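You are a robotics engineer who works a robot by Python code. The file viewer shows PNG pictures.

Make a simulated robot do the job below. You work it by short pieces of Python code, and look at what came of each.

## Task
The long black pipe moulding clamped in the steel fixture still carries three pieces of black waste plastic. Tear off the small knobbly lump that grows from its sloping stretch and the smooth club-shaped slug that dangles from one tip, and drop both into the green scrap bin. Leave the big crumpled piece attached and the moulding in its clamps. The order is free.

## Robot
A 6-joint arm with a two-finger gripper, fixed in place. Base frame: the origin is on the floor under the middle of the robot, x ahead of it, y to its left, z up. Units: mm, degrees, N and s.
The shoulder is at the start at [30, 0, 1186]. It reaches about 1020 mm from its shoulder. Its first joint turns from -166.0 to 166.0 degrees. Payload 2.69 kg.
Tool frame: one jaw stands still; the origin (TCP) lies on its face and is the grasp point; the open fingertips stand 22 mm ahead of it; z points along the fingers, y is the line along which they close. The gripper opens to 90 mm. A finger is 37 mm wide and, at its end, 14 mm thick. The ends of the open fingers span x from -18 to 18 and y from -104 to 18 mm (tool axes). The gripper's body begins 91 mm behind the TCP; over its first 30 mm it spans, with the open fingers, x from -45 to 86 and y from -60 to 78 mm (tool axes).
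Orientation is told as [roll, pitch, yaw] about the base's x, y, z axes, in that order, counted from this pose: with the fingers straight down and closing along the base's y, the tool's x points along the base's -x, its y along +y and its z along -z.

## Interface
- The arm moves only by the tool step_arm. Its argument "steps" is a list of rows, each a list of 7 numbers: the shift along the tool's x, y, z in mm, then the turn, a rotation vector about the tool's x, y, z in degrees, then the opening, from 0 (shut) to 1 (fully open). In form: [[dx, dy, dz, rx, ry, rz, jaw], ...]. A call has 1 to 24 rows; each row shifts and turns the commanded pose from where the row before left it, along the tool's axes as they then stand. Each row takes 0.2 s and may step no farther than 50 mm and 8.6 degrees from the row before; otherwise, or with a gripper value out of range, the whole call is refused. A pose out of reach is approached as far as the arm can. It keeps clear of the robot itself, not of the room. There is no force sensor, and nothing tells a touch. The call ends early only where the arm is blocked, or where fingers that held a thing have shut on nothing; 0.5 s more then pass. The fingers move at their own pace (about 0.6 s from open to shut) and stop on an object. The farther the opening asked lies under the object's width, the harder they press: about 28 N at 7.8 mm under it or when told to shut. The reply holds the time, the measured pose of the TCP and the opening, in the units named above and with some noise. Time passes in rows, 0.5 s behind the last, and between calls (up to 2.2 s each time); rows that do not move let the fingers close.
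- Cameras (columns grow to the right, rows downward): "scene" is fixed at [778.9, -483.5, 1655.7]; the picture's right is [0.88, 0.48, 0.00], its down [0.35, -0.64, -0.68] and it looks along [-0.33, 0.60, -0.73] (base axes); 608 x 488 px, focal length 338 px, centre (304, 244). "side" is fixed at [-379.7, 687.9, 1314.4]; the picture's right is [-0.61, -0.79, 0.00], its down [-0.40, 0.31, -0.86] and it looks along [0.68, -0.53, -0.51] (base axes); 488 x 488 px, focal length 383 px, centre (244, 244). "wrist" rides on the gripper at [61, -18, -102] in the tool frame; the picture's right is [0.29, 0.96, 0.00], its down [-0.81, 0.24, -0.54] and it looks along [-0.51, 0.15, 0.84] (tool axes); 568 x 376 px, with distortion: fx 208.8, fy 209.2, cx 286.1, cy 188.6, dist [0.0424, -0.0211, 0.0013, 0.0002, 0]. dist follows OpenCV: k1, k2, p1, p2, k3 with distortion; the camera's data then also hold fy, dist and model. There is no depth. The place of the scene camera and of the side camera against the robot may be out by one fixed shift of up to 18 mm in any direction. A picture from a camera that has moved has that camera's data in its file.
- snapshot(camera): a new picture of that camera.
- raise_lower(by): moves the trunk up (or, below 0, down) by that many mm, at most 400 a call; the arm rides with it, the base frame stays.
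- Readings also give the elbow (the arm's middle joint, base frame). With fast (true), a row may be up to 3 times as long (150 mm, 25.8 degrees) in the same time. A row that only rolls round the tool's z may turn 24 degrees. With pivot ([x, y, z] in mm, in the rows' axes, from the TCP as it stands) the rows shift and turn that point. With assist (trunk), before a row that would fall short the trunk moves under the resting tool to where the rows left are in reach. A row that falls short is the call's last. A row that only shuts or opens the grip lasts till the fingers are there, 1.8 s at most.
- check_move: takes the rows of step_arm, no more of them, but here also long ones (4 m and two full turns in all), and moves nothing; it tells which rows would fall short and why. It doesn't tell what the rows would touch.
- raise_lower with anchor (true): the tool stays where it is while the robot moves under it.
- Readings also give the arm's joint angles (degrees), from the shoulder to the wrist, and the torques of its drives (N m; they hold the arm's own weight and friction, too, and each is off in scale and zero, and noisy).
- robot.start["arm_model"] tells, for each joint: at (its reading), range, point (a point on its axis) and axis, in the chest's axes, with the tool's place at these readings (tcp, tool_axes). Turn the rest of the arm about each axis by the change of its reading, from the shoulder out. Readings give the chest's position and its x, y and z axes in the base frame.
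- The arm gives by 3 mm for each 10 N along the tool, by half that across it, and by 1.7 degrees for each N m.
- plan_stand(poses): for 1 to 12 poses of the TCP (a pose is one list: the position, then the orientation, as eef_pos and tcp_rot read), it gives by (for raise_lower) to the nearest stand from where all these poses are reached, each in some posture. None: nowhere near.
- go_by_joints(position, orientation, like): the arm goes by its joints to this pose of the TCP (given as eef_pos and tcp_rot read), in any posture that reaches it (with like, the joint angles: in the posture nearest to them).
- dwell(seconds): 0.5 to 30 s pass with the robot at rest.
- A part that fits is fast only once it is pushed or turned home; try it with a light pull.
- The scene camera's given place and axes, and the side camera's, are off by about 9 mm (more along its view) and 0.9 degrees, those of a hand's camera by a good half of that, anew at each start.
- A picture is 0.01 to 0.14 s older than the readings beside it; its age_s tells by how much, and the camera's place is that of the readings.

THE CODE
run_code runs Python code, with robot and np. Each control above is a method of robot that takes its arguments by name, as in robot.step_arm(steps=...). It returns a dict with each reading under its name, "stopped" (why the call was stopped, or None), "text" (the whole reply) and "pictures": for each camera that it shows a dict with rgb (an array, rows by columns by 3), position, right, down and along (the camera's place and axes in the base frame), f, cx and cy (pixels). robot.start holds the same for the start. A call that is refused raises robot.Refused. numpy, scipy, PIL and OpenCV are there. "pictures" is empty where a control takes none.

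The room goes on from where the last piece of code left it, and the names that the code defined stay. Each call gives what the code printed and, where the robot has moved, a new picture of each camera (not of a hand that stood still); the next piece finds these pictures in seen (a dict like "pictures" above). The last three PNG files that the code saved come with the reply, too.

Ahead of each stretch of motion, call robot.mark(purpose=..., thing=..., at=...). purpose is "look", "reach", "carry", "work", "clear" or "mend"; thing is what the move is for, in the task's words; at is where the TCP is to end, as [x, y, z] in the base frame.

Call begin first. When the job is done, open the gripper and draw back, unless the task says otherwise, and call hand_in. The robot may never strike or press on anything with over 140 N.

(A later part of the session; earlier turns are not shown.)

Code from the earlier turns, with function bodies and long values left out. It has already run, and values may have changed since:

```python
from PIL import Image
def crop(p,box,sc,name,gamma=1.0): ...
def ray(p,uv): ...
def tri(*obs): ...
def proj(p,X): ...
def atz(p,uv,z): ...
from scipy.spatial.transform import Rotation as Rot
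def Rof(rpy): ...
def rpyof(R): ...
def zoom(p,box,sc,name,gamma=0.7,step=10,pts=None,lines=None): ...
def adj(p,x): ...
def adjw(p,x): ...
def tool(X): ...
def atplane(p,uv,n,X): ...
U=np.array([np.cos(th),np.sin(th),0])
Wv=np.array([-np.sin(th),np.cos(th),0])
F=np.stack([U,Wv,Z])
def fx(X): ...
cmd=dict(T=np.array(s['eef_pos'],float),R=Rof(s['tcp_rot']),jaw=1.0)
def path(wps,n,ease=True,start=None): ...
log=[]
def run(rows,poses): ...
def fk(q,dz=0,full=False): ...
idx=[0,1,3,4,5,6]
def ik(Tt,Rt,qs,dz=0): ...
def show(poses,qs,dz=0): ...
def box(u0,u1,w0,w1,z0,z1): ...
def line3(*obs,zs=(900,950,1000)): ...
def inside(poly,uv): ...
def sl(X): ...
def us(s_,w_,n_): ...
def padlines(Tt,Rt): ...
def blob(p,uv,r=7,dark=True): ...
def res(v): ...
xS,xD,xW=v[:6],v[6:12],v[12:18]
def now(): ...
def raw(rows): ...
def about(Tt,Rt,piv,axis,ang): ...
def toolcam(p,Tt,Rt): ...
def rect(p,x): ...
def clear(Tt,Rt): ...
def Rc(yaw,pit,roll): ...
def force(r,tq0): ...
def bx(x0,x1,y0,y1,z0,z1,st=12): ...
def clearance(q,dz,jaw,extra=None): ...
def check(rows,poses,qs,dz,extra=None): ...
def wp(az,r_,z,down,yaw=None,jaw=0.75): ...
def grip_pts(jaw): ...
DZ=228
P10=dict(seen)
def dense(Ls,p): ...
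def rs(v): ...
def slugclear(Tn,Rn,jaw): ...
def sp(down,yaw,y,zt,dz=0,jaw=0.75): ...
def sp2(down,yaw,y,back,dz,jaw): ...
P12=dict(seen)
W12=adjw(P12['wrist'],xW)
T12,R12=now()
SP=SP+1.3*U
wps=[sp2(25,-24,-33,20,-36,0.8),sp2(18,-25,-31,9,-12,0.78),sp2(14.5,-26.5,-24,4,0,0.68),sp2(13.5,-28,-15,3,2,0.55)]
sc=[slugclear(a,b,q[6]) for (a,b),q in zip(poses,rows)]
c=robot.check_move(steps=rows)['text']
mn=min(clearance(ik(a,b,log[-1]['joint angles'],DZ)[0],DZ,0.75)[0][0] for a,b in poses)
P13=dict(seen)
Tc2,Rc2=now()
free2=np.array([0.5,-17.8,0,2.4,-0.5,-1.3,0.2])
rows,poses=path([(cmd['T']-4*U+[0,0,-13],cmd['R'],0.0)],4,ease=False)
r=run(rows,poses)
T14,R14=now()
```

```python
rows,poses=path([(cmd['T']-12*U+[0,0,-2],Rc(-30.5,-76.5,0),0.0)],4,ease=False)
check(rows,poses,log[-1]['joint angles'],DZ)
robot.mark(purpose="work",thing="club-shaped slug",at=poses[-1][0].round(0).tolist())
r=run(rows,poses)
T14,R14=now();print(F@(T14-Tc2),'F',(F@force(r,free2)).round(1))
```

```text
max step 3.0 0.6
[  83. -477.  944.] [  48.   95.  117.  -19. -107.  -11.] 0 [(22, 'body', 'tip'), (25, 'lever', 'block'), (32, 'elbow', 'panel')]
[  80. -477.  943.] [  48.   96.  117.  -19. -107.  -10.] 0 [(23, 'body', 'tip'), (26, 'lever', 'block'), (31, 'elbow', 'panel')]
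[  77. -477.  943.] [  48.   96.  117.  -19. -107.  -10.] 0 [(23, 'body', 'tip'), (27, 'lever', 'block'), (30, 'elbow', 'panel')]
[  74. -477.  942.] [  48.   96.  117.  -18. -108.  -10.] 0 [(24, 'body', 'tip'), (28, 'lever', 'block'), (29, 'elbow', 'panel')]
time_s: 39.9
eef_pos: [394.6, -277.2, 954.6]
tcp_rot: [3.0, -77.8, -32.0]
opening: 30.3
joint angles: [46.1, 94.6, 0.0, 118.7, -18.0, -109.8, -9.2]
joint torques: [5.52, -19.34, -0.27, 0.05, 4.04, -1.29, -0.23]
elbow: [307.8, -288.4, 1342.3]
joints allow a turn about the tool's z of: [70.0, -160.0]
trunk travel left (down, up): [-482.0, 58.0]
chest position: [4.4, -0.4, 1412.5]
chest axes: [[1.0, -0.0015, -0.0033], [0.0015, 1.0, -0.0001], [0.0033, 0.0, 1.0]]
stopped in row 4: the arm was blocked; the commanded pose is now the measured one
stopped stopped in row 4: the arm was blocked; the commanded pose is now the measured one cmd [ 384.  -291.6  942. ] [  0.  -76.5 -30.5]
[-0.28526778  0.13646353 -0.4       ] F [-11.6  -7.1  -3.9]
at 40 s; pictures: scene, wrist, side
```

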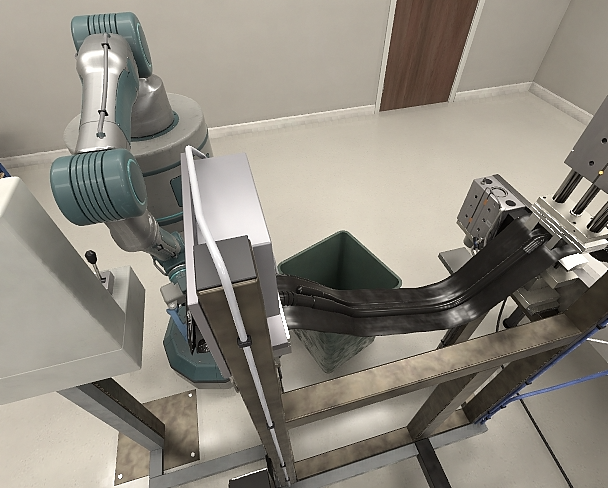

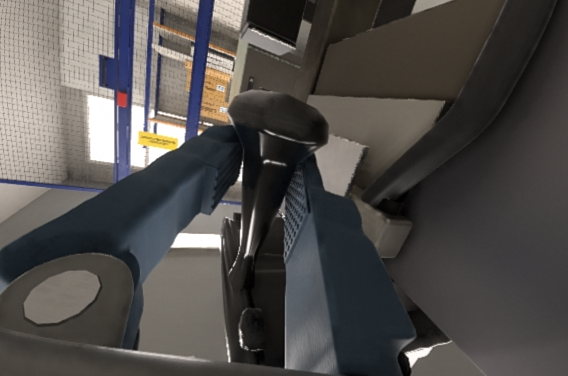

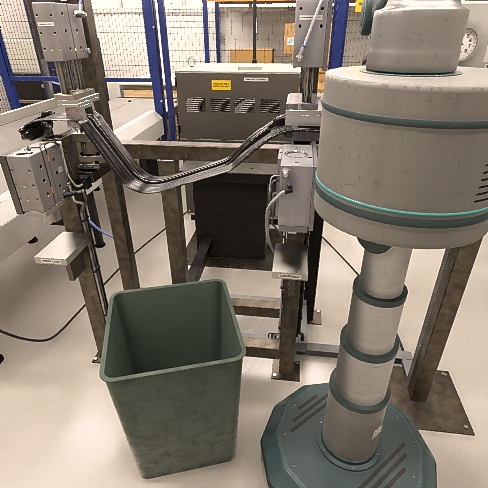

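```python
cmd.update(T=T14.copy(),R=R14.copy())
piv=T14+R14@np.array([18,0,0])
Tn,Rn=about(T14,R14,piv,R14[:,2],-16)
rows,poses=path([(Tn-7*U+[0,0,-8],Rn,0.0)],4,ease=False)
check(rows,poses,log[-1]['joint angles'],DZ)
robot.mark(purpose="work",thing="club-shaped slug",at=poses[-1][0].round(0).tolist())
r=run(rows,poses)
T15,R15=now();print(F@(T15-Tc2),'F',(F@force(r,free2)).round(1),np.degrees(Rot.from_matrix(R14.T@R15).as_rotvec()).round(1))
```

```text
max step 2.3 4.0
[  91. -473.  952.] [  46.   95.  118.  -17. -110.  -13.] 0 [(15, 'body', 'tip'), (15, 'lever', 'block'), (34, 'lever', 'tip')]
[  90. -473.  950.] [  46.   96.  118.  -17. -110.  -17.] 0 [(16, 'lever', 'block'), (17, 'body', 'tip'), (34, 'fore', 'torso')]
[  90. -472.  948.] [  46.   96.  117.  -18. -110.  -21.] 0 [(16, 'lever', 'block'), (19, 'body', 'tip'), (34, 'fore', 'torso')]
[  89. -472.  946.] [  46.   96.  117.  -18. -109.  -25.] 0 [(18, 'lever', 'block'), (21, 'body', 'tip'), (33, 'fore', 'torso')]
time_s: 41.1
eef_pos: [397.4, -274.7, 954.1]
tcp_rot: [-49.3, -71.9, 22.1]
opening: 30.9
joint angles: [45.9, 95.2, 0.0, 117.9, -17.9, -110.1, -23.7]
joint torques: [8.85, -9.94, -0.66, 1.78, 9.29, 3.06, -0.75]
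elbow: [308.0, -288.9, 1337.8]
joints allow a turn about the tool's z of: [90.0, -140.0]
trunk travel left (down, up): [-482.0, 58.0]
chest position: [4.3, 1.4, 1413.3]
chest axes: [[1.0, 0.0003, -0.0028], [-0.0003, 1.0, -0.0014], [0.0028, 0.0014, 1.0]]
stopped None cmd [ 391.9 -277.6  946. ] [-50.8 -70.5  23.5]
[ 3.46552959 -0.01023041 -0.9       ] F [-21.6  -6.4 -24.4] [ -0.2  -0.5 -14.6]
at 41 s; pictures: scene, wrist, side
```

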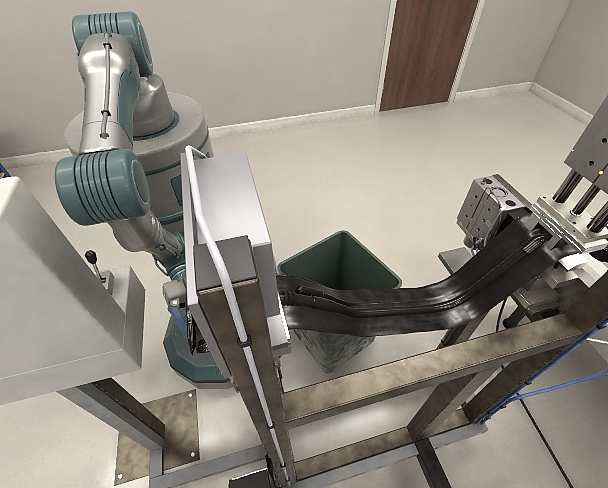

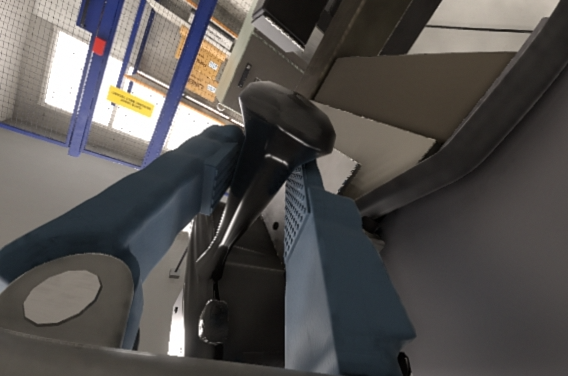

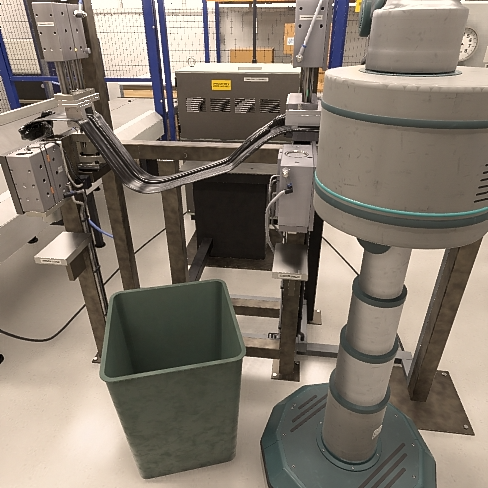

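```python
P15=dict(seen);W15=adjw(P15['wrist'],xW);W13=adjw(P13['wrist'],xW)
zoom(W15,(160,60,380,376),3,'a.png',0.42,step=20)
zoom(W13,(190,180,310,376),5,'b.png',0.4,step=10)
zoom(W15,(160,180,300,376),5,'c.png',0.4,step=10)
print(fx(W13['position']),fx(W15['position']))
for n,a,b in[('blob',(251,331),(213,320)),('top',(246,288),(211,277))]:
    X,e=tri((W13,a),(W15,b));print(n,fx(X),e,[fx(atz(W13,a,z)) for z in(1015,1030)])
```

```text
[  36. -373.  918.] [  27. -380.  919.]
blob [  88. -466. 1054.] [0.1, 0.1] [array([  73., -439., 1015.]), array([  79., -449., 1030.])]
top [  99. -520. 1075.] [1.1, 1.1] [array([  76., -464., 1015.]), array([  82., -479., 1030.])]
at 41 s; pictures: a.png, b.png, c.png
```

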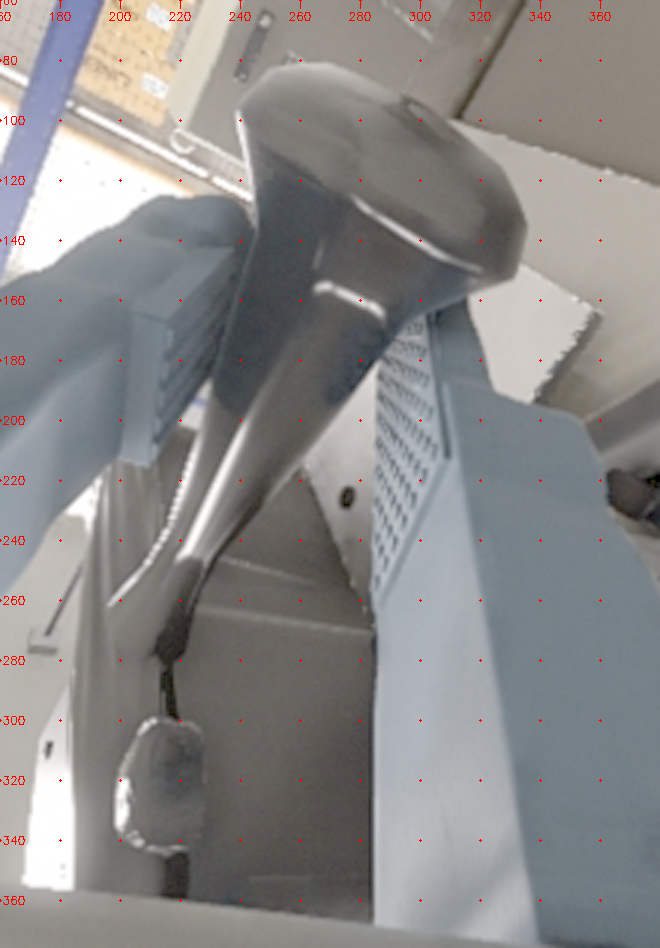

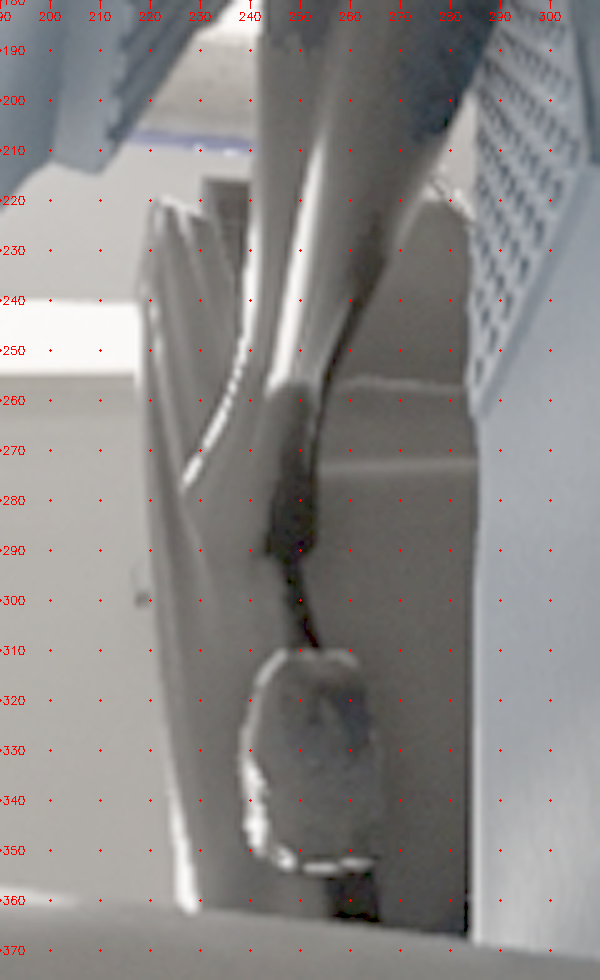

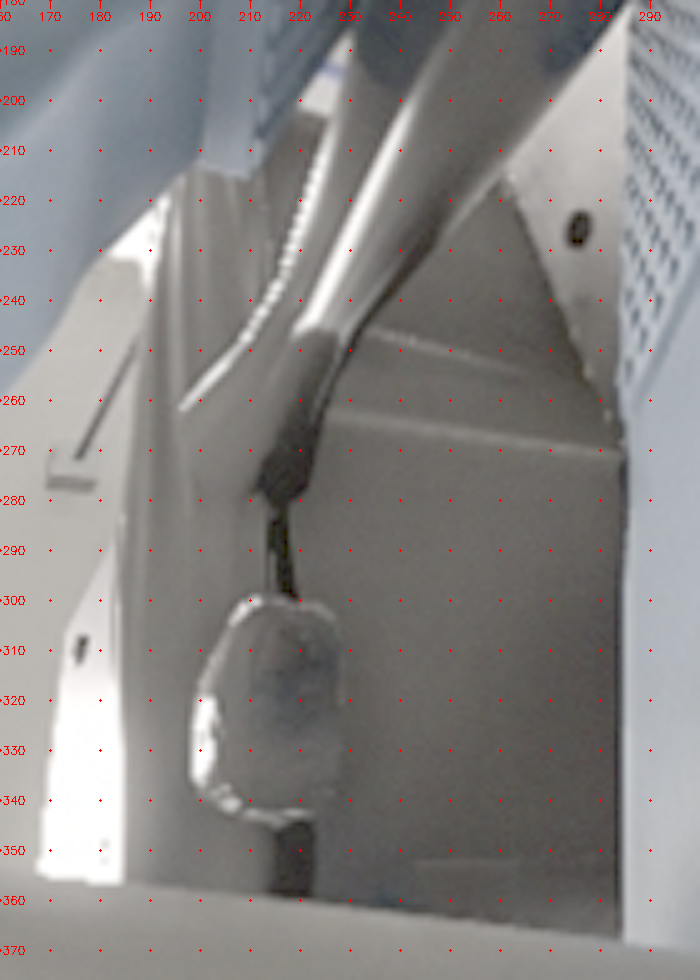

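```python
rows,poses=path([(cmd['T']-10*U+[0,0,-9],cmd['R'],0.0)],1,ease=False)
check(rows*2,poses+[(poses[0][0]-8*U+[0,0,-8],poses[0][1])],log[-1]['joint angles'],DZ)
robot.mark(purpose="work",thing="club-shaped slug",at=poses[-1][0].round(0).tolist())
r=run(rows,poses)
T16,R16=now();print(F@(T16-T15),'F',(F@force(r,free2)).round(1),np.degrees(Rot.from_matrix(R15.T@R16).as_rotvec()).round(1))
```

```text
max step 13.5 0.0
[  79. -472.  937.] [  49.   97.  115.  -20. -109.  -26.] 0 [(26, 'elbow', 'panel'), (28, 'lever', 'block'), (31, 'body', 'tip')]
[  71. -472.  929.] [  51.   98.  114.  -22. -108.  -27.] 0 [(10, 'elbow', 'panel'), (19, 'upper', 'panel'), (32, 'fore', 'panel')]
time_s: 42.1
eef_pos: [394.6, -276.7, 952.0]
tcp_rot: [-49.9, -72.7, 23.3]
opening: 30.7
joint angles: [46.4, 95.7, 0.0, 117.5, -19.4, -110.6, -24.0]
joint torques: [6.15, -18.94, -0.62, 0.07, 5.45, -1.32, -0.31]
elbow: [303.2, -289.5, 1335.2]
joints allow a turn about the tool's z of: [90.0, -140.0]
trunk travel left (down, up): [-483.0, 57.0]
chest position: [4.6, -0.9, 1411.9]
chest axes: [[1.0, -0.0013, -0.0031], [0.0013, 1.0, -0.0002], [0.0031, 0.0002, 1.0]]
stopped in row 1: the arm was blocked; the commanded pose is now the measured one
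stopped stopped in row 1: the arm was blocked; the commanded pose is now the measured one cmd [ 384.7 -284.6  937. ] [-50.8 -70.5  23.5]
[-3.40346818  0.50636384 -2.1       ] F [-13.9  -7.4  -5.2] [-0.5 -0.8  0.4]
at 42 s; pictures: scene, wrist, side
```

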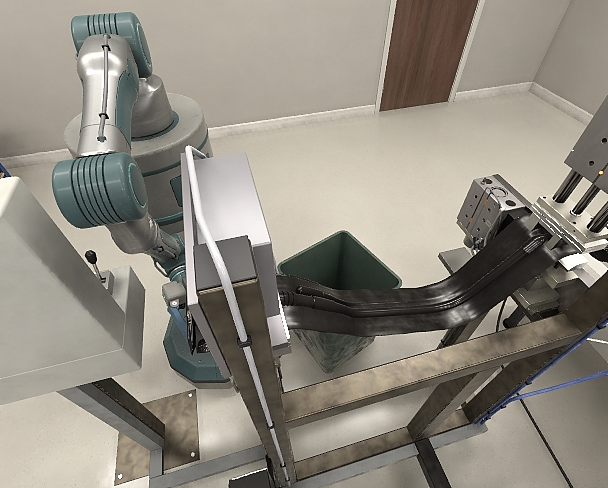

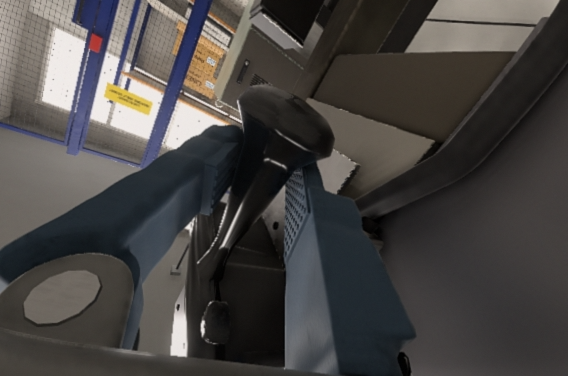

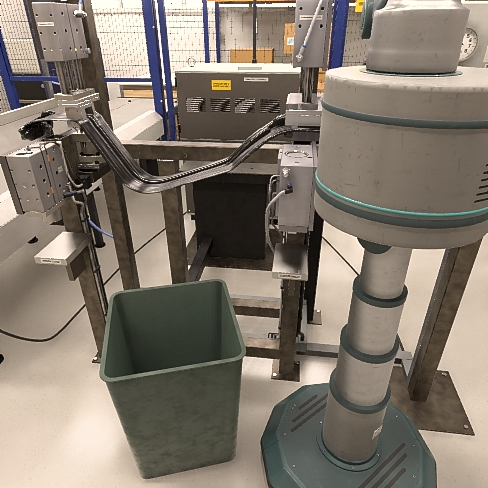

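```python
P16=dict(seen);W16=adjw(P16['wrist'],xW);cmd.update(T=T16.copy(),R=R16.copy())
print(F@W15['position'],F@W16['position'])
def pair(ps,box,sc,name,g=0.5):
    ims=[]
    for p in ps:
        zoom(p,box,sc,'/tmp/t.png',g);ims.append(np.array(Image.open('/tmp/t.png')))
    Image.fromarray(np.hstack(ims)).save(name)
pair([P12['scene'],P15['scene'],P16['scene']],(175,295,220,365),10,'a.png',0.7)
pair([W15,W16],(160,60,340,376),4,'b.png',0.42)
d=np.abs(P16['scene']['rgb'].astype(int)-P10['scene']['rgb']).max(2);d2=np.abs(P16['side']['rgb'].astype(int)-P10['side']['rgb']).max(2)
Image.fromarray(np.clip(np.hstack([d,d2])*5,0,255).astype(np.uint8)).save('c.png')
```

```text
[  26.54777186 -379.62046823  919.23660217] [  25.30026911 -378.69134359  917.11538465]
at 42 s; pictures: t.png, b.png, c.png
```

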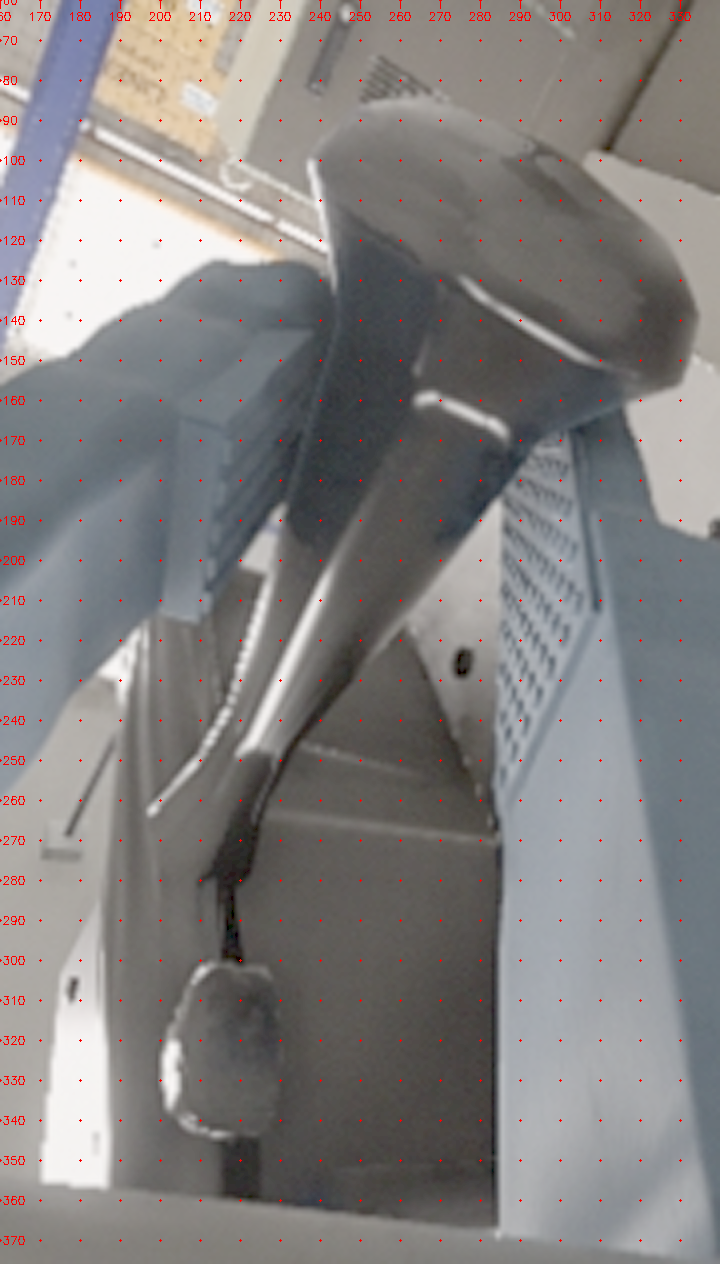

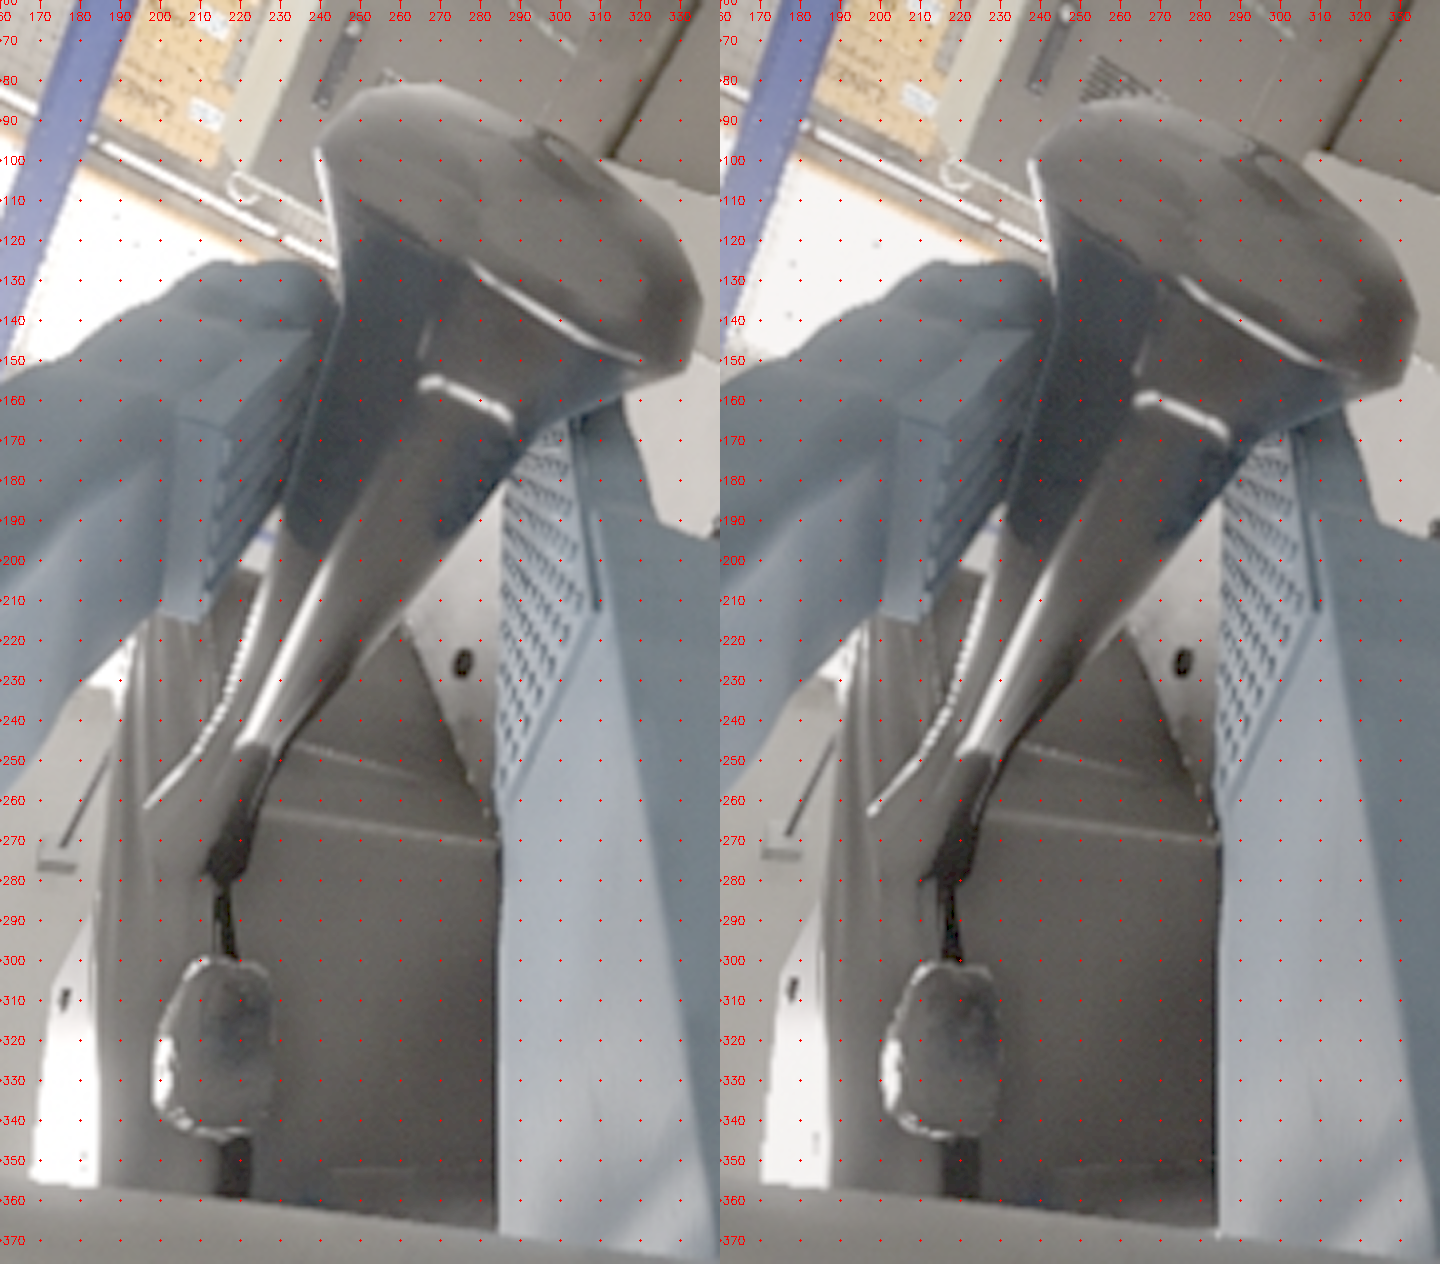

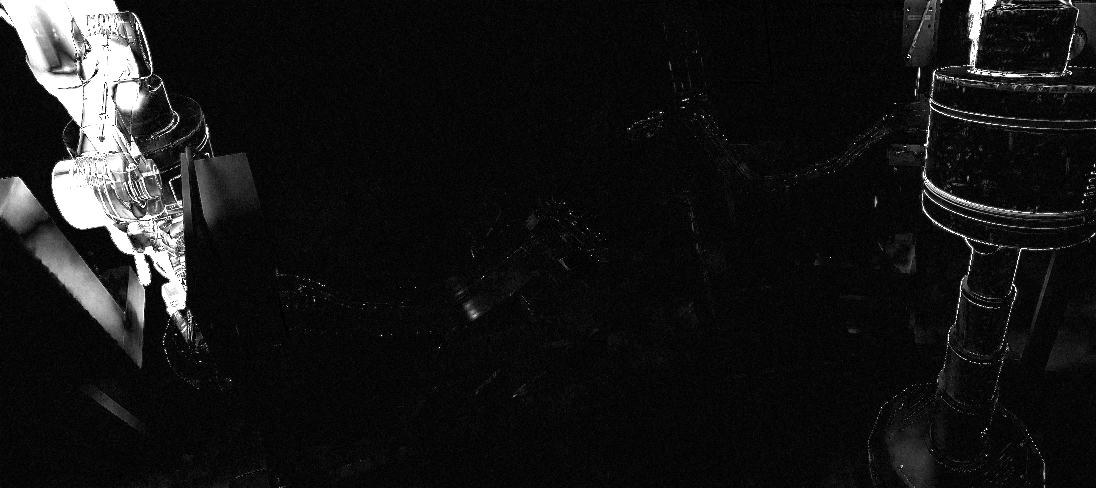

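```python
Rn=Rot.from_euler('z',-1,degrees=True).as_matrix()@cmd['R']@Rot.from_euler('z',-1.5,degrees=True).as_matrix()
rows,poses=path([(cmd['T']-12*U-8*Wv+[0,0,-21],Rn,0.0)],1,ease=False)
check(rows*2,[(poses[0][0]-4*U,Rn),(poses[0][0]-12*U+[0,0,-8],Rn)],log[-1]['joint angles'],DZ)
robot.mark(purpose="work",thing="club-shaped slug",at=poses[-1][0].round(0).tolist())
r=run(rows,poses)
T17,R17=now();print(F@(T17-T16),'F',(F@force(r,free2)).round(1),np.degrees(Rot.from_matrix(R16.T@R17).as_rotvec()).round(1))
```

```text
max step 25.5 1.6
[  76. -481.  931.] [  49.   98.  113.  -21. -108.  -26.] 0 [(20, 'elbow', 'panel'), (27, 'upper', 'panel'), (31, 'lever', 'block')]
[  68. -481.  923.] [  51.   99.  112.  -23. -107.  -27.] 0 [(5, 'elbow', 'panel'), (14, 'upper', 'panel'), (27, 'fore', 'panel')]
time_s: 43.0
eef_pos: [394.8, -276.9, 951.9]
tcp_rot: [-49.9, -73.2, 23.2]
opening: 30.7
joint angles: [46.5, 95.8, 0.0, 117.1, -19.6, -110.5, -23.6]
joint torques: [5.04, -20.26, -0.81, -2.57, 5.08, -0.47, -0.24]
elbow: [306.2, -288.6, 1330.9]
joints allow a turn about the tool's z of: [90.0, -140.0]
trunk travel left (down, up): [-483.0, 57.0]
chest position: [3.1, 1.6, 1412.4]
chest axes: [[1.0, -0.0005, -0.0021], [0.0005, 1.0, -0.0012], [0.0021, 0.0012, 1.0]]
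stopped in row 1: the arm was blocked; the commanded pose is now the measured one
stopped stopped in row 1: the arm was blocked; the commanded pose is now the measured one cmd [ 391.5 -290.8  931. ] [-52.8 -71.5  25.4]
[ 0.00493629 -0.28279963 -0.1       ] F [-10.  -15.  -10.1] [ 0.1 -0.3  0.4]
at 43 s; pictures: scene, wrist, side
```

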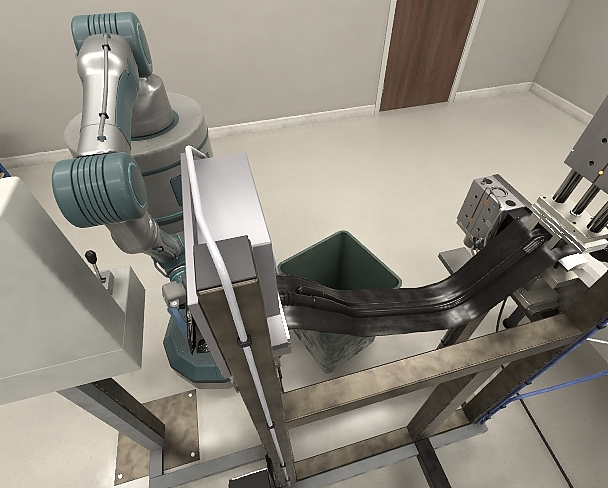

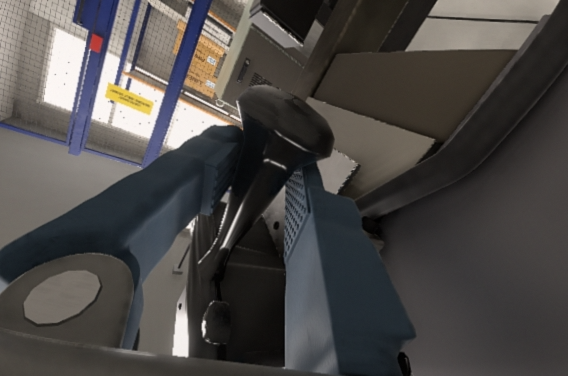

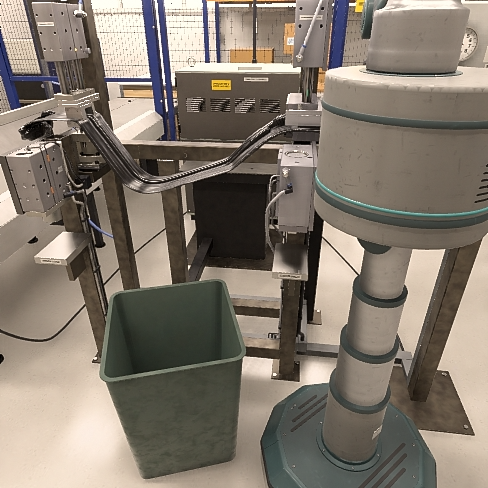

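```python
cmd.update(T=T17.copy(),R=R17.copy())
def state(r):
    Tn=np.array(r['eef_pos']);f_=F@force(r,free2)
    print('t',r['time_s'],'moved',(F@(Tn-T17)).round(1),'F',f_.round(1),round(float(np.linalg.norm(f_))),'open',r['opening'],r['joint torques'],r['stopped'])
    return np.linalg.norm(Tn-T17),np.linalg.norm(f_)
Rn=Rot.from_euler('z',-1,degrees=True).as_matrix()@cmd['R']@Rot.from_euler('z',-1.5,degrees=True).as_matrix()
rows,poses=path([(cmd['T']-9*U+[0,0,-7],Rn,0.0)],3,ease=False)
robot.mark(purpose="work",thing="club-shaped slug",at=(poses[-1][0]+[0,0,-15]).round(0).tolist())
r=run(rows,poses);mv,fn=state(r)
for k in range(3):
    if r['stopped'] or mv>8 or fn>72 or r['opening']>36: break
    r=robot.raise_lower(by=-6);log.append(r);cmd['T']=cmd['T']+[0,0,-6];mv,fn=state(r)
print(r['text'])
```

```text
max step 3.8 0.5
time_s: 44.0
eef_pos: [394.7, -277.0, 951.8]
tcp_rot: [-50.6, -73.2, 23.9]
opening: 30.7
joint angles: [47.3, 95.9, 0.0, 116.7, -20.3, -110.2, -23.9]
joint torques: [13.05, -12.06, -0.52, -2.25, 15.01, 3.92, -1.05]
elbow: [299.6, -290.7, 1332.8]
joints allow a turn about the tool's z of: [90.0, -140.0]
trunk travel left (down, up): [-483.0, 57.0]
chest position: [4.1, 5.6, 1414.6]
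chest axes: [[1.0, 0.0009, -0.0028], [-0.0009, 1.0, -0.0039], [0.0028, 0.0039, 1.0]]
stopped None cmd [ 388.3 -283.2  944.9] [-52.9 -72.   25.3]
t 44.0 moved [-0.1 -0.  -0.1] F [-31.4 -19.  -33.8] 50 open 30.7 [13.05, -12.06, -0.52, -2.25, 15.01, 3.92, -1.05] None
t 45.0 moved [-0.1 -0.1  0. ] F [-7.5 -9.2 -7.3] 14 open 30.7 [3.27, -18.57, -0.77, -0.65, 4.52, -1.16, -0.05] the arm was blocked; the commanded pose is now the measured one
time_s: 45.0
eef_pos: [394.8, -277.0, 951.9]
tcp_rot: [-50.2, -73.6, 23.4]
opening: 30.7
joint angles: [46.1, 95.5, 0.0, 117.8, -19.3, -111.3, -23.4]
joint torques: [3.27, -18.57, -0.77, -0.65, 4.52, -1.16, -0.05]
elbow: [308.3, -289.8, 1329.9]
trunk travel left (down, up): [-479.0, 61.0]
chest position: [3.4, -0.5, 1409.2]
chest axes: [[1.0, -0.0015, -0.0026], [0.0015, 1.0, 0.0003], [0.0026, -0.0003, 1.0]]
stopped: the arm was blocked; the commanded pose is now the measured one
at 45 s; pictures: scene, wrist, side
```

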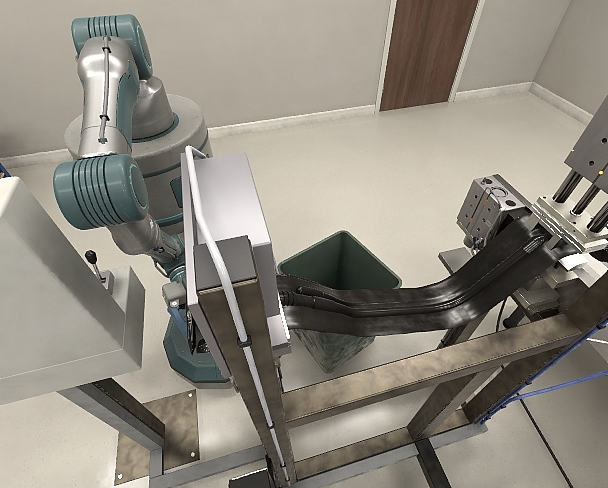

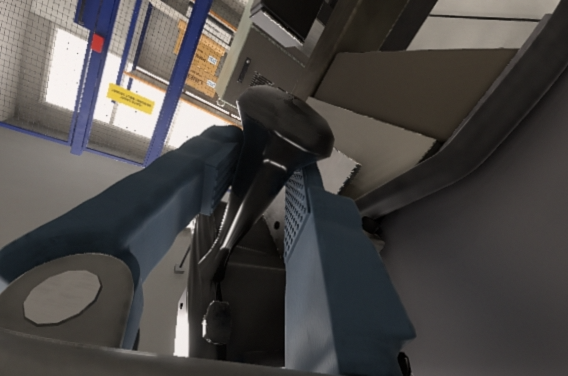

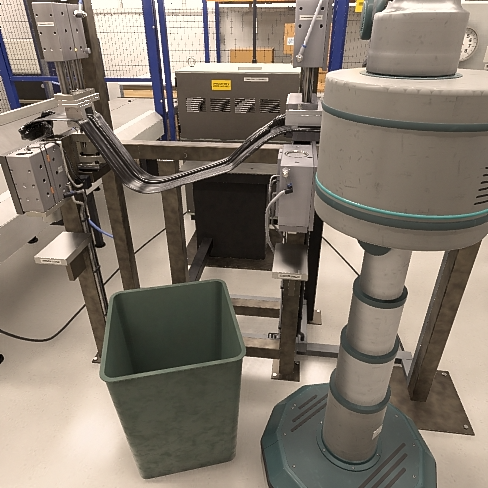

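```python
T18,R18=now();cmd.update(T=T18.copy(),R=R18.copy());DZ=224
def Jac(q,pt):
    a,b=fk(q);Jm=[]
    for i in idx:
        d=np.array(q,float);d[i]+=0.01;a2,b2=fk(d)
        Jm.append(np.r_[F@((a2+b2@pt)-(a+b@pt))/1000,F@Rot.from_matrix(b2@b.T).as_rotvec()]/np.radians(0.01))
    return np.array(Jm)
for r_ in log[-8:]:
    Jm=Jac(np.array(r_['joint angles']),np.array([12,-15,3.]));t_=(np.array(r_['joint torques'])-free2)[idx]
    Tn,Rn=np.array(r_['eef_pos']),Rof(r_['tcp_rot'])
    print(r_['time_s'],np.linalg.solve(Jm,t_).round(1),'rot',(F@np.degrees(Rot.from_matrix(Rn@Rc2.T).as_rotvec())).round(1),'tilt',(F@np.array(r_['chest axes'][2])*1000).round(1)[:2],clearance(np.array(r_['joint angles']),227,0.34)[:2])
print(Jm.round(2))
```

```text
37.4 [ 5.5 -4.   0.9 -0.   1.4 -4.4] rot [0. 0. 0.] tilt [ 1.4 -2.5] [(9, 'body', 'tip'), (23, 'lever', 'block')]
38.5 [  6.  -10.8 -34.    1.1   2.9  -7.7] rot [-1.   0.2 -0.1] tilt [2.2 0.8] [(11, 'body', 'tip'), (23, 'lever', 'block')]
39.9 [-2.7 -6.5 -3.2  0.1  1.2 -3.4] rot [-1.5 -0.8 -1. ] tilt [ 2.4 -2.3] [(11, 'body', 'tip'), (20, 'lever', 'block')]
41.1 [  2.   -5.2 -22.2   0.2   3.4  -9. ] rot [-6.3 12.6  2.5] tilt [ 3.  -0.9] [(13, 'body', 'tip'), (17, 'lever', 'block')]
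42.1 [ 0.9 -6.4 -4.3 -0.1  1.7 -5.7] rot [-6.9 11.9  3. ] tilt [ 2.4 -2. ] [(15, 'body', 'tip'), (18, 'lever', 'block')]
43.0 [  3.5 -14.1  -9.1   0.    1.6  -5.3] rot [-7.  11.4  2.9] tilt [ 2.3 -0.6] [(16, 'body', 'tip'), (18, 'lever', 'block')]
44.0 [  7.2 -18.2 -29.7   0.7   5.  -14.9] rot [-7.2 11.5  2.9] tilt [4.7 0.9] [(17, 'body', 'tip'), (22, 'lever', 'block')]
45.0 [10.  -7.5 -7.2 -0.6  1.6 -6.9] rot [-7.3 11.1  2.7] tilt [ 1.7 -2. ] [(12, 'body', 'tip'), (17, 'lever', 'block')]
[[-0.46 -0.06 -0.    0.    0.   -1.  ]
 [ 0.    0.46 -0.46  1.   -0.    0.  ]
 [ 0.    0.39 -0.06  1.   -0.    0.  ]
 [-0.22 -0.05 -0.03  0.    0.55 -0.84]
 [ 0.03  0.06 -0.23  0.94  0.27  0.18]
 [ 0.01  0.01 -0.02  0.31 -0.93 -0.18]]
at 45 s; pictures: none, as the robot has not moved
```

```python
def force(r,tq0):
    q=np.array(r['joint angles']);Jm=Jac(q,np.array([12,-15,3.]))[:,:3];t_=(np.array(r['joint torques'])-tq0)[idx];t_[3]/=2.05
    return F.T@np.linalg.lstsq(Jm,t_,rcond=None)[0]
def quiet(rows,poses):
    r=robot.step_arm(steps=rows);cmd['T'],cmd['R']=poses[-1];cmd['jaw']=rows[-1][6];log.append(r);return r
robot.mark(purpose="work",thing="club-shaped slug",at=(T18+24*Wv+[0,0,-8]).round(0).tolist())
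for dw,dz_,n in[(12,-4,2),(6,-2,1),(6,-2,1)]:
    Rn=Rot.from_rotvec(np.radians(dw/6)*U).as_matrix()@cmd['R']
    r=quiet(*path([(cmd['T']+dw*Wv+[0,0,dz_],Rn,0.0)],n,ease=False));mv,fn=state(r)
    if r['stopped'] or mv>4 or not 24<r['opening']<36: break
print(r['text'])
```

```text
max step 6.3 1.0
t 45.7 moved [0. 0. 0.] F [-6.8 19.4 -8.4] 22 open 30.7 [2.5, -5.9, -0.56, 11.25, 1.89, 3.2, 0.24] None
max step 6.3 1.0
t 46.3 moved [0.1 0.3 0. ] F [-5.1 36.  -6.5] 37 open 30.7 [0.54, 0.32, -0.5, 18.22, 0.52, 4.91, 0.38] None
max step 6.3 1.0
t 46.7 moved [0.1 0.6 0. ] F [-7.7 49.  -6.4] 50 open 30.8 [1.07, 5.74, -0.78, 23.62, 0.11, 6.5, 0.42] None
time_s: 46.7
eef_pos: [394.5, -276.4, 951.9]
tcp_rot: [-46.3, -72.6, 20.2]
opening: 30.8
joint angles: [46.5, 94.9, 0.0, 119.1, -20.0, -110.6, -24.1]
joint torques: [1.07, 5.74, -0.78, 23.62, 0.11, 6.5, 0.42]
elbow: [305.6, -290.7, 1337.6]
joints allow a turn about the tool's z of: [80.0, -140.0]
trunk travel left (down, up): [-479.0, 61.0]
chest position: [7.7, -7.2, 1410.1]
chest axes: [[1.0, -0.0002, -0.0051], [0.0002, 1.0, 0.0042], [0.0051, -0.0042, 1.0]]
at 47 s; pictures: scene, wrist, side
```

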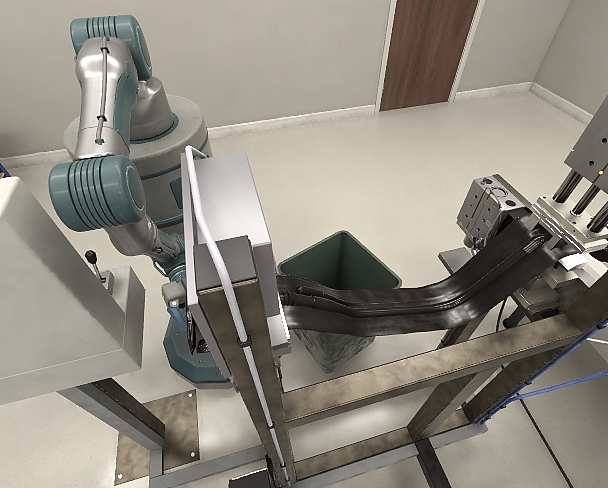

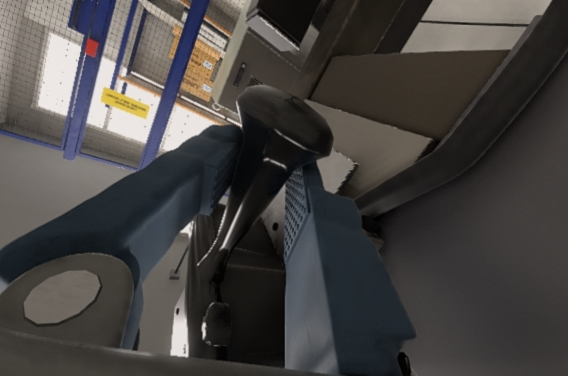

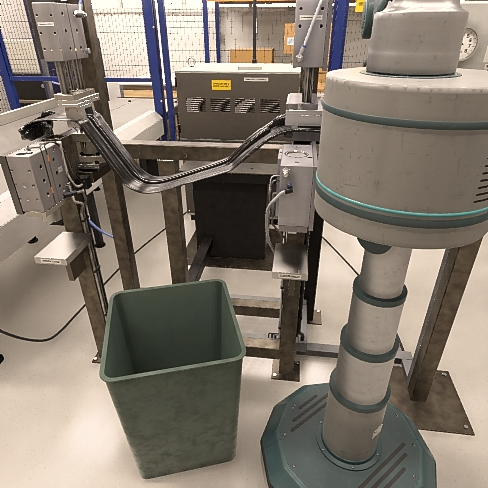

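```python
check([[0]*6+[0.34]]*2,[(cmd['T']-11*U+[0,0,-5],cmd['R']),(cmd['T']-20*U+2*Wv+[0,0,-13],Rot.from_euler('z',-2,degrees=True).as_matrix()@cmd['R'])],log[-1]['joint angles'],DZ)
robot.mark(purpose="work",thing="club-shaped slug",at=(cmd['T']-16*U+[0,0,-13]).round(0).tolist())
for du,dw,dz_ in[(7,0,-5),(5,1,-4),(4,1,-4)]:
    Rn=Rot.from_euler('z',-du/8,degrees=True).as_matrix()@cmd['R']
    r=quiet(*path([(cmd['T']-du*U+dw*Wv+[0,0,dz_],Rn,0.0)],1,ease=False));mv,fn=state(r)
    if r['stopped'] or mv>4 or not 24<r['opening']<36 or fn>72: break
print(r['text'])
```

```text
[  81. -450.  939.] [  49.   97.  119.  -22. -109.  -25.] 0 [(14, 'fore', 'torso'), (18, 'wrist', 'torso'), (19, 'elbow', 'panel')]
[  72. -448.  931.] [  50.   98.  118.  -21. -110.  -24.] 0 [(9, 'fore', 'torso'), (14, 'wrist', 'torso'), (15, 'elbow', 'panel')]
max step 8.6 0.9
t 47.2 moved [-0.1  0.8 -0.1] F [-20.   48.4 -21.7] 57 open 30.8 [6.87, 12.14, -0.89, 24.07, 6.82, 9.65, 0.72] None
max step 6.5 0.6
t 48.0 moved [-0.3  0.7  0.2] F [-8.3  5.3  4.7] 11 open 30.6 [3.97, -17.8, -0.79, 4.41, 2.55, -1.79, -0.3] stopped in row 1: the arm was blocked; the commanded pose is now the measured one
time_s: 48.0
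eef_pos: [394.1, -276.6, 952.1]
tcp_rot: [-45.9, -73.7, 19.7]
opening: 30.6
joint angles: [46.9, 95.0, 0.0, 118.3, -20.5, -110.3, -23.1]
joint torques: [3.97, -17.8, -0.79, 4.41, 2.55, -1.79, -0.3]
elbow: [302.9, -291.9, 1332.1]
joints allow a turn about the tool's z of: [90.0, -140.0]
trunk travel left (down, up): [-479.0, 61.0]
chest position: [2.7, -2.7, 1408.5]
chest axes: [[1.0, -0.0006, -0.0032], [0.0006, 1.0, 0.0012], [0.0032, -0.0012, 1.0]]
stopped in row 1: the arm was blocked; the commanded pose is now the measured one
at 48 s; pictures: scene, wrist, side
```

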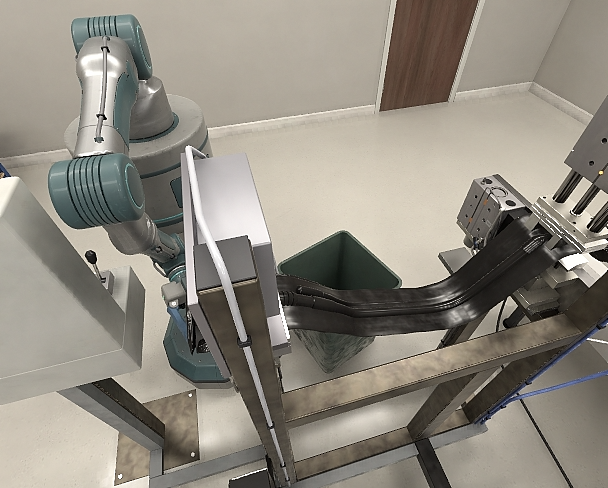

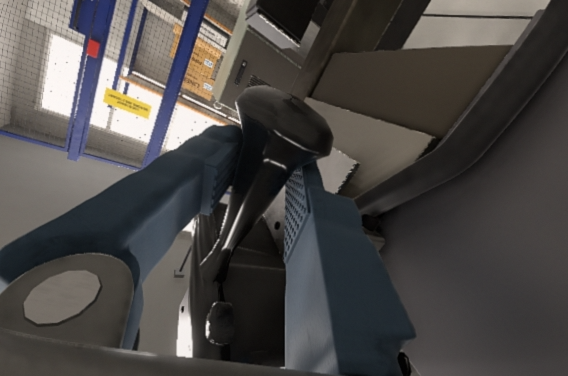

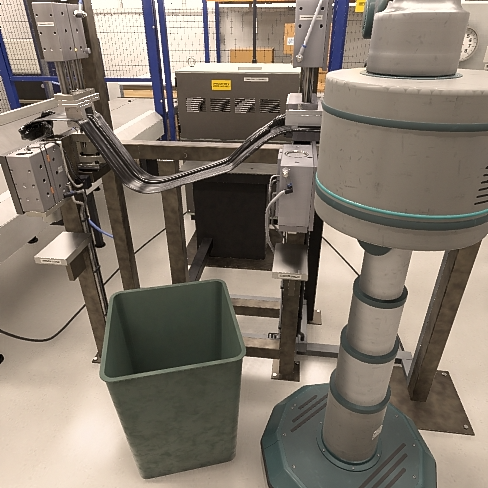

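```python
T19,R19=now();cmd.update(T=T19.copy(),R=R19.copy())
def rz(a): return Rot.from_euler('z',a,degrees=True).as_matrix()
check([[0]*6+[0.34]]*3,[(T19,rz(-3.5)@R19),(T19-33*U+[0,0,-3],rz(-7)@R19@rz(-3)),(T19-16*U+[0,0,-3],rz(-3)@R19@rz(-2))],log[-1]['joint angles'],DZ)
robot.mark(purpose="work",thing="club-shaped slug",at=(cmd['T']-29*U+[0,0,-3]).round(0).tolist())
for du,dz_,yw,ro,n in[(13,-3,-3,-2,2),(8,0,-2,-1,1),(5,0,-1.3,0,1),(3,0,-0.7,0,1)]:
    r=quiet(*path([(cmd['T']-du*U+[0,0,dz_],rz(yw)@cmd['R']@rz(ro),0.0)],n,ease=False));mv,fn=state(r)
    if r['stopped'] or mv>5 or not 24<r['opening']<36 or fn>53: break
print(r['text'])
```

```text
[  91. -473.  952.] [  44.   95.  118.  -13. -112.  -19.] 0 [(9, 'lever', 'block'), (16, 'body', 'tip'), (32, 'fore', 'torso')]
[  58. -473.  949.] [  48.   96.  118.  -15. -112.  -23.] 0 [(26, 'body', 'tip'), (27, 'elbow', 'panel'), (27, 'fore', 'torso')]
[  75. -473.  949.] [  48.   96.  118.  -19. -111.  -24.] 0 [(22, 'body', 'tip'), (26, 'lever', 'block'), (29, 'elbow', 'panel')]
max step 6.7 1.6
t 48.9 moved [-0.4  0.6  0.1] F [-31.4   4.1  -6. ] 32 open 30.6 [14.43, -13.47, -0.57, 4.16, 14.41, -0.46, -0.64] None
max step 8.0 2.1
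t 50.1 moved [ 1.2  1.4 -0.1] F [-12.7  -3.5   0.6] 13 open 30.6 [6.7, -19.71, -0.94, 1.16, 4.62, -1.72, -0.24] stopped in row 1: the arm was blocked; the commanded pose is now the measured one
time_s: 50.1
eef_pos: [394.7, -275.1, 951.8]
tcp_rot: [-48.9, -73.5, 20.7]
opening: 30.6
joint angles: [45.0, 95.5, 0.0, 118.2, -16.7, -111.9, -21.8]
joint torques: [6.7, -19.71, -0.94, 1.16, 4.62, -1.72, -0.24]
elbow: [308.8, -285.8, 1333.0]
joints allow a turn about the tool's z of: [80.0, -150.0]
trunk travel left (down, up): [-478.0, 62.0]
chest position: [4.6, -0.6, 1409.3]
chest axes: [[1.0, -0.002, -0.0037], [0.002, 1.0, 0.0001], [0.0037, -0.0001, 1.0]]
stopped in row 1: the arm was blocked; the commanded pose is now the measured one
at 50 s; pictures: scene, wrist, side
```

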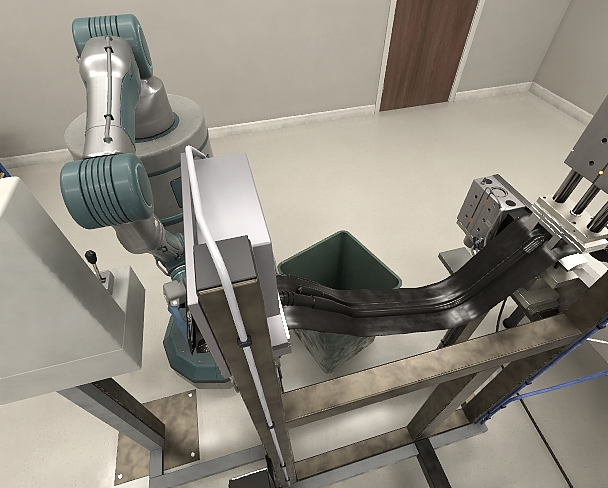

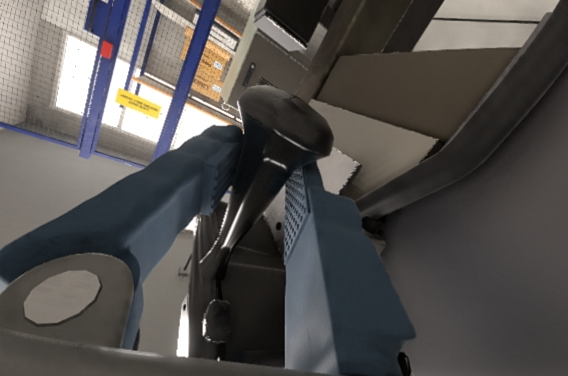

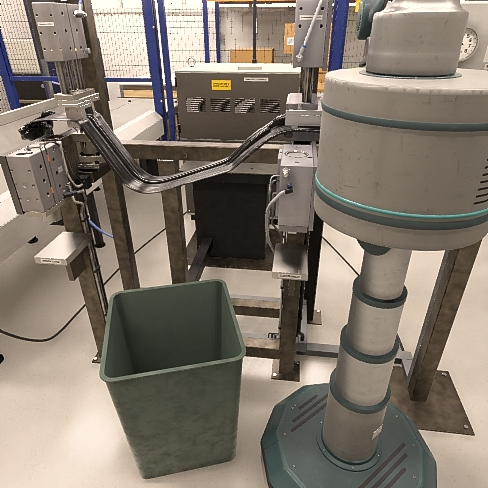

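```python
T20,R20=now();cmd.update(T=T20.copy(),R=R20.copy())
check([[0]*6+[0.34]]*2,[(T20,rz(1.5)@R20),(T20-22*Wv+[0,0,-25],rz(1.5)@R20)],log[-1]['joint angles'],DZ)
robot.mark(purpose="work",thing="club-shaped slug",at=(cmd['T']-18*Wv+[0,0,-22]).round(0).tolist())
for du,dw,dz_,yw,n in[(7,-6,-14,1.5,3),(0,-4,-4,0,1),(0,-4,-2,0,1),(0,-4,-1,0,1)]:
    r=quiet(*path([(cmd['T']+du*U+dw*Wv+[0,0,dz_],rz(yw)@cmd['R'],0.0)],n,ease=False));mv,fn=state(r)
    if r['stopped'] or mv>6 or not 24<r['opening']<37 or fn>80: break
print(r['text'])
```

```text
[  93. -472.  952.] [  46.   96.  118.  -19. -111.  -23.] 0 [(17, 'body', 'tip'), (17, 'lever', 'block'), (34, 'fore', 'torso')]
[  93. -494.  927.] [  46.   98.  111.  -19. -107.  -22.] 0 [(17, 'lever', 'block'), (38, 'body', 'clamp'), (38, 'body', 'tip')]
max step 5.6 0.5
t 51.1 moved [ 1.5  1.2 -0.5] F [  3.8 -16.1 -41.2] 44 open 30.6 [-0.45, -6.66, -0.65, -1.04, 2.17, 8.0, 0.02] None
max step 5.7 0.0
t 51.6 moved [ 1.6  1.1 -0.6] F [  7.  -28.6 -57.6] 65 open 30.6 [-1.18, -4.54, -0.48, -5.17, 2.36, 10.58, 0.15] None
max step 4.5 0.0
t 52.4 moved [ 2.3 -0.6 -0.1] F [ 0.8 -9.5 -8.8] 13 open 30.6 [0.61, -18.27, -0.34, -0.74, 0.63, 0.31, -0.04] stopped in row 1: the arm was blocked; the commanded pose is now the measured one
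time_s: 52.4
eef_pos: [396.9, -275.7, 951.8]
tcp_rot: [-49.1, -73.2, 21.0]
opening: 30.6
joint angles: [44.7, 95.4, 0.0, 118.1, -16.2, -111.4, -21.8]
joint torques: [0.61, -18.27, -0.34, -0.74, 0.63, 0.31, -0.04]
elbow: [314.9, -283.0, 1330.6]
joints allow a turn about the tool's z of: [80.0, -150.0]
trunk travel left (down, up): [-479.0, 61.0]
chest position: [1.8, -1.3, 1407.9]
chest axes: [[1.0, 0.0001, -0.0012], [-0.0001, 1.0, 0.0008], [0.0012, -0.0008, 1.0]]
stopped in row 1: the arm was blocked; the commanded pose is now the measured one
at 52 s; pictures: scene, wrist, side
```

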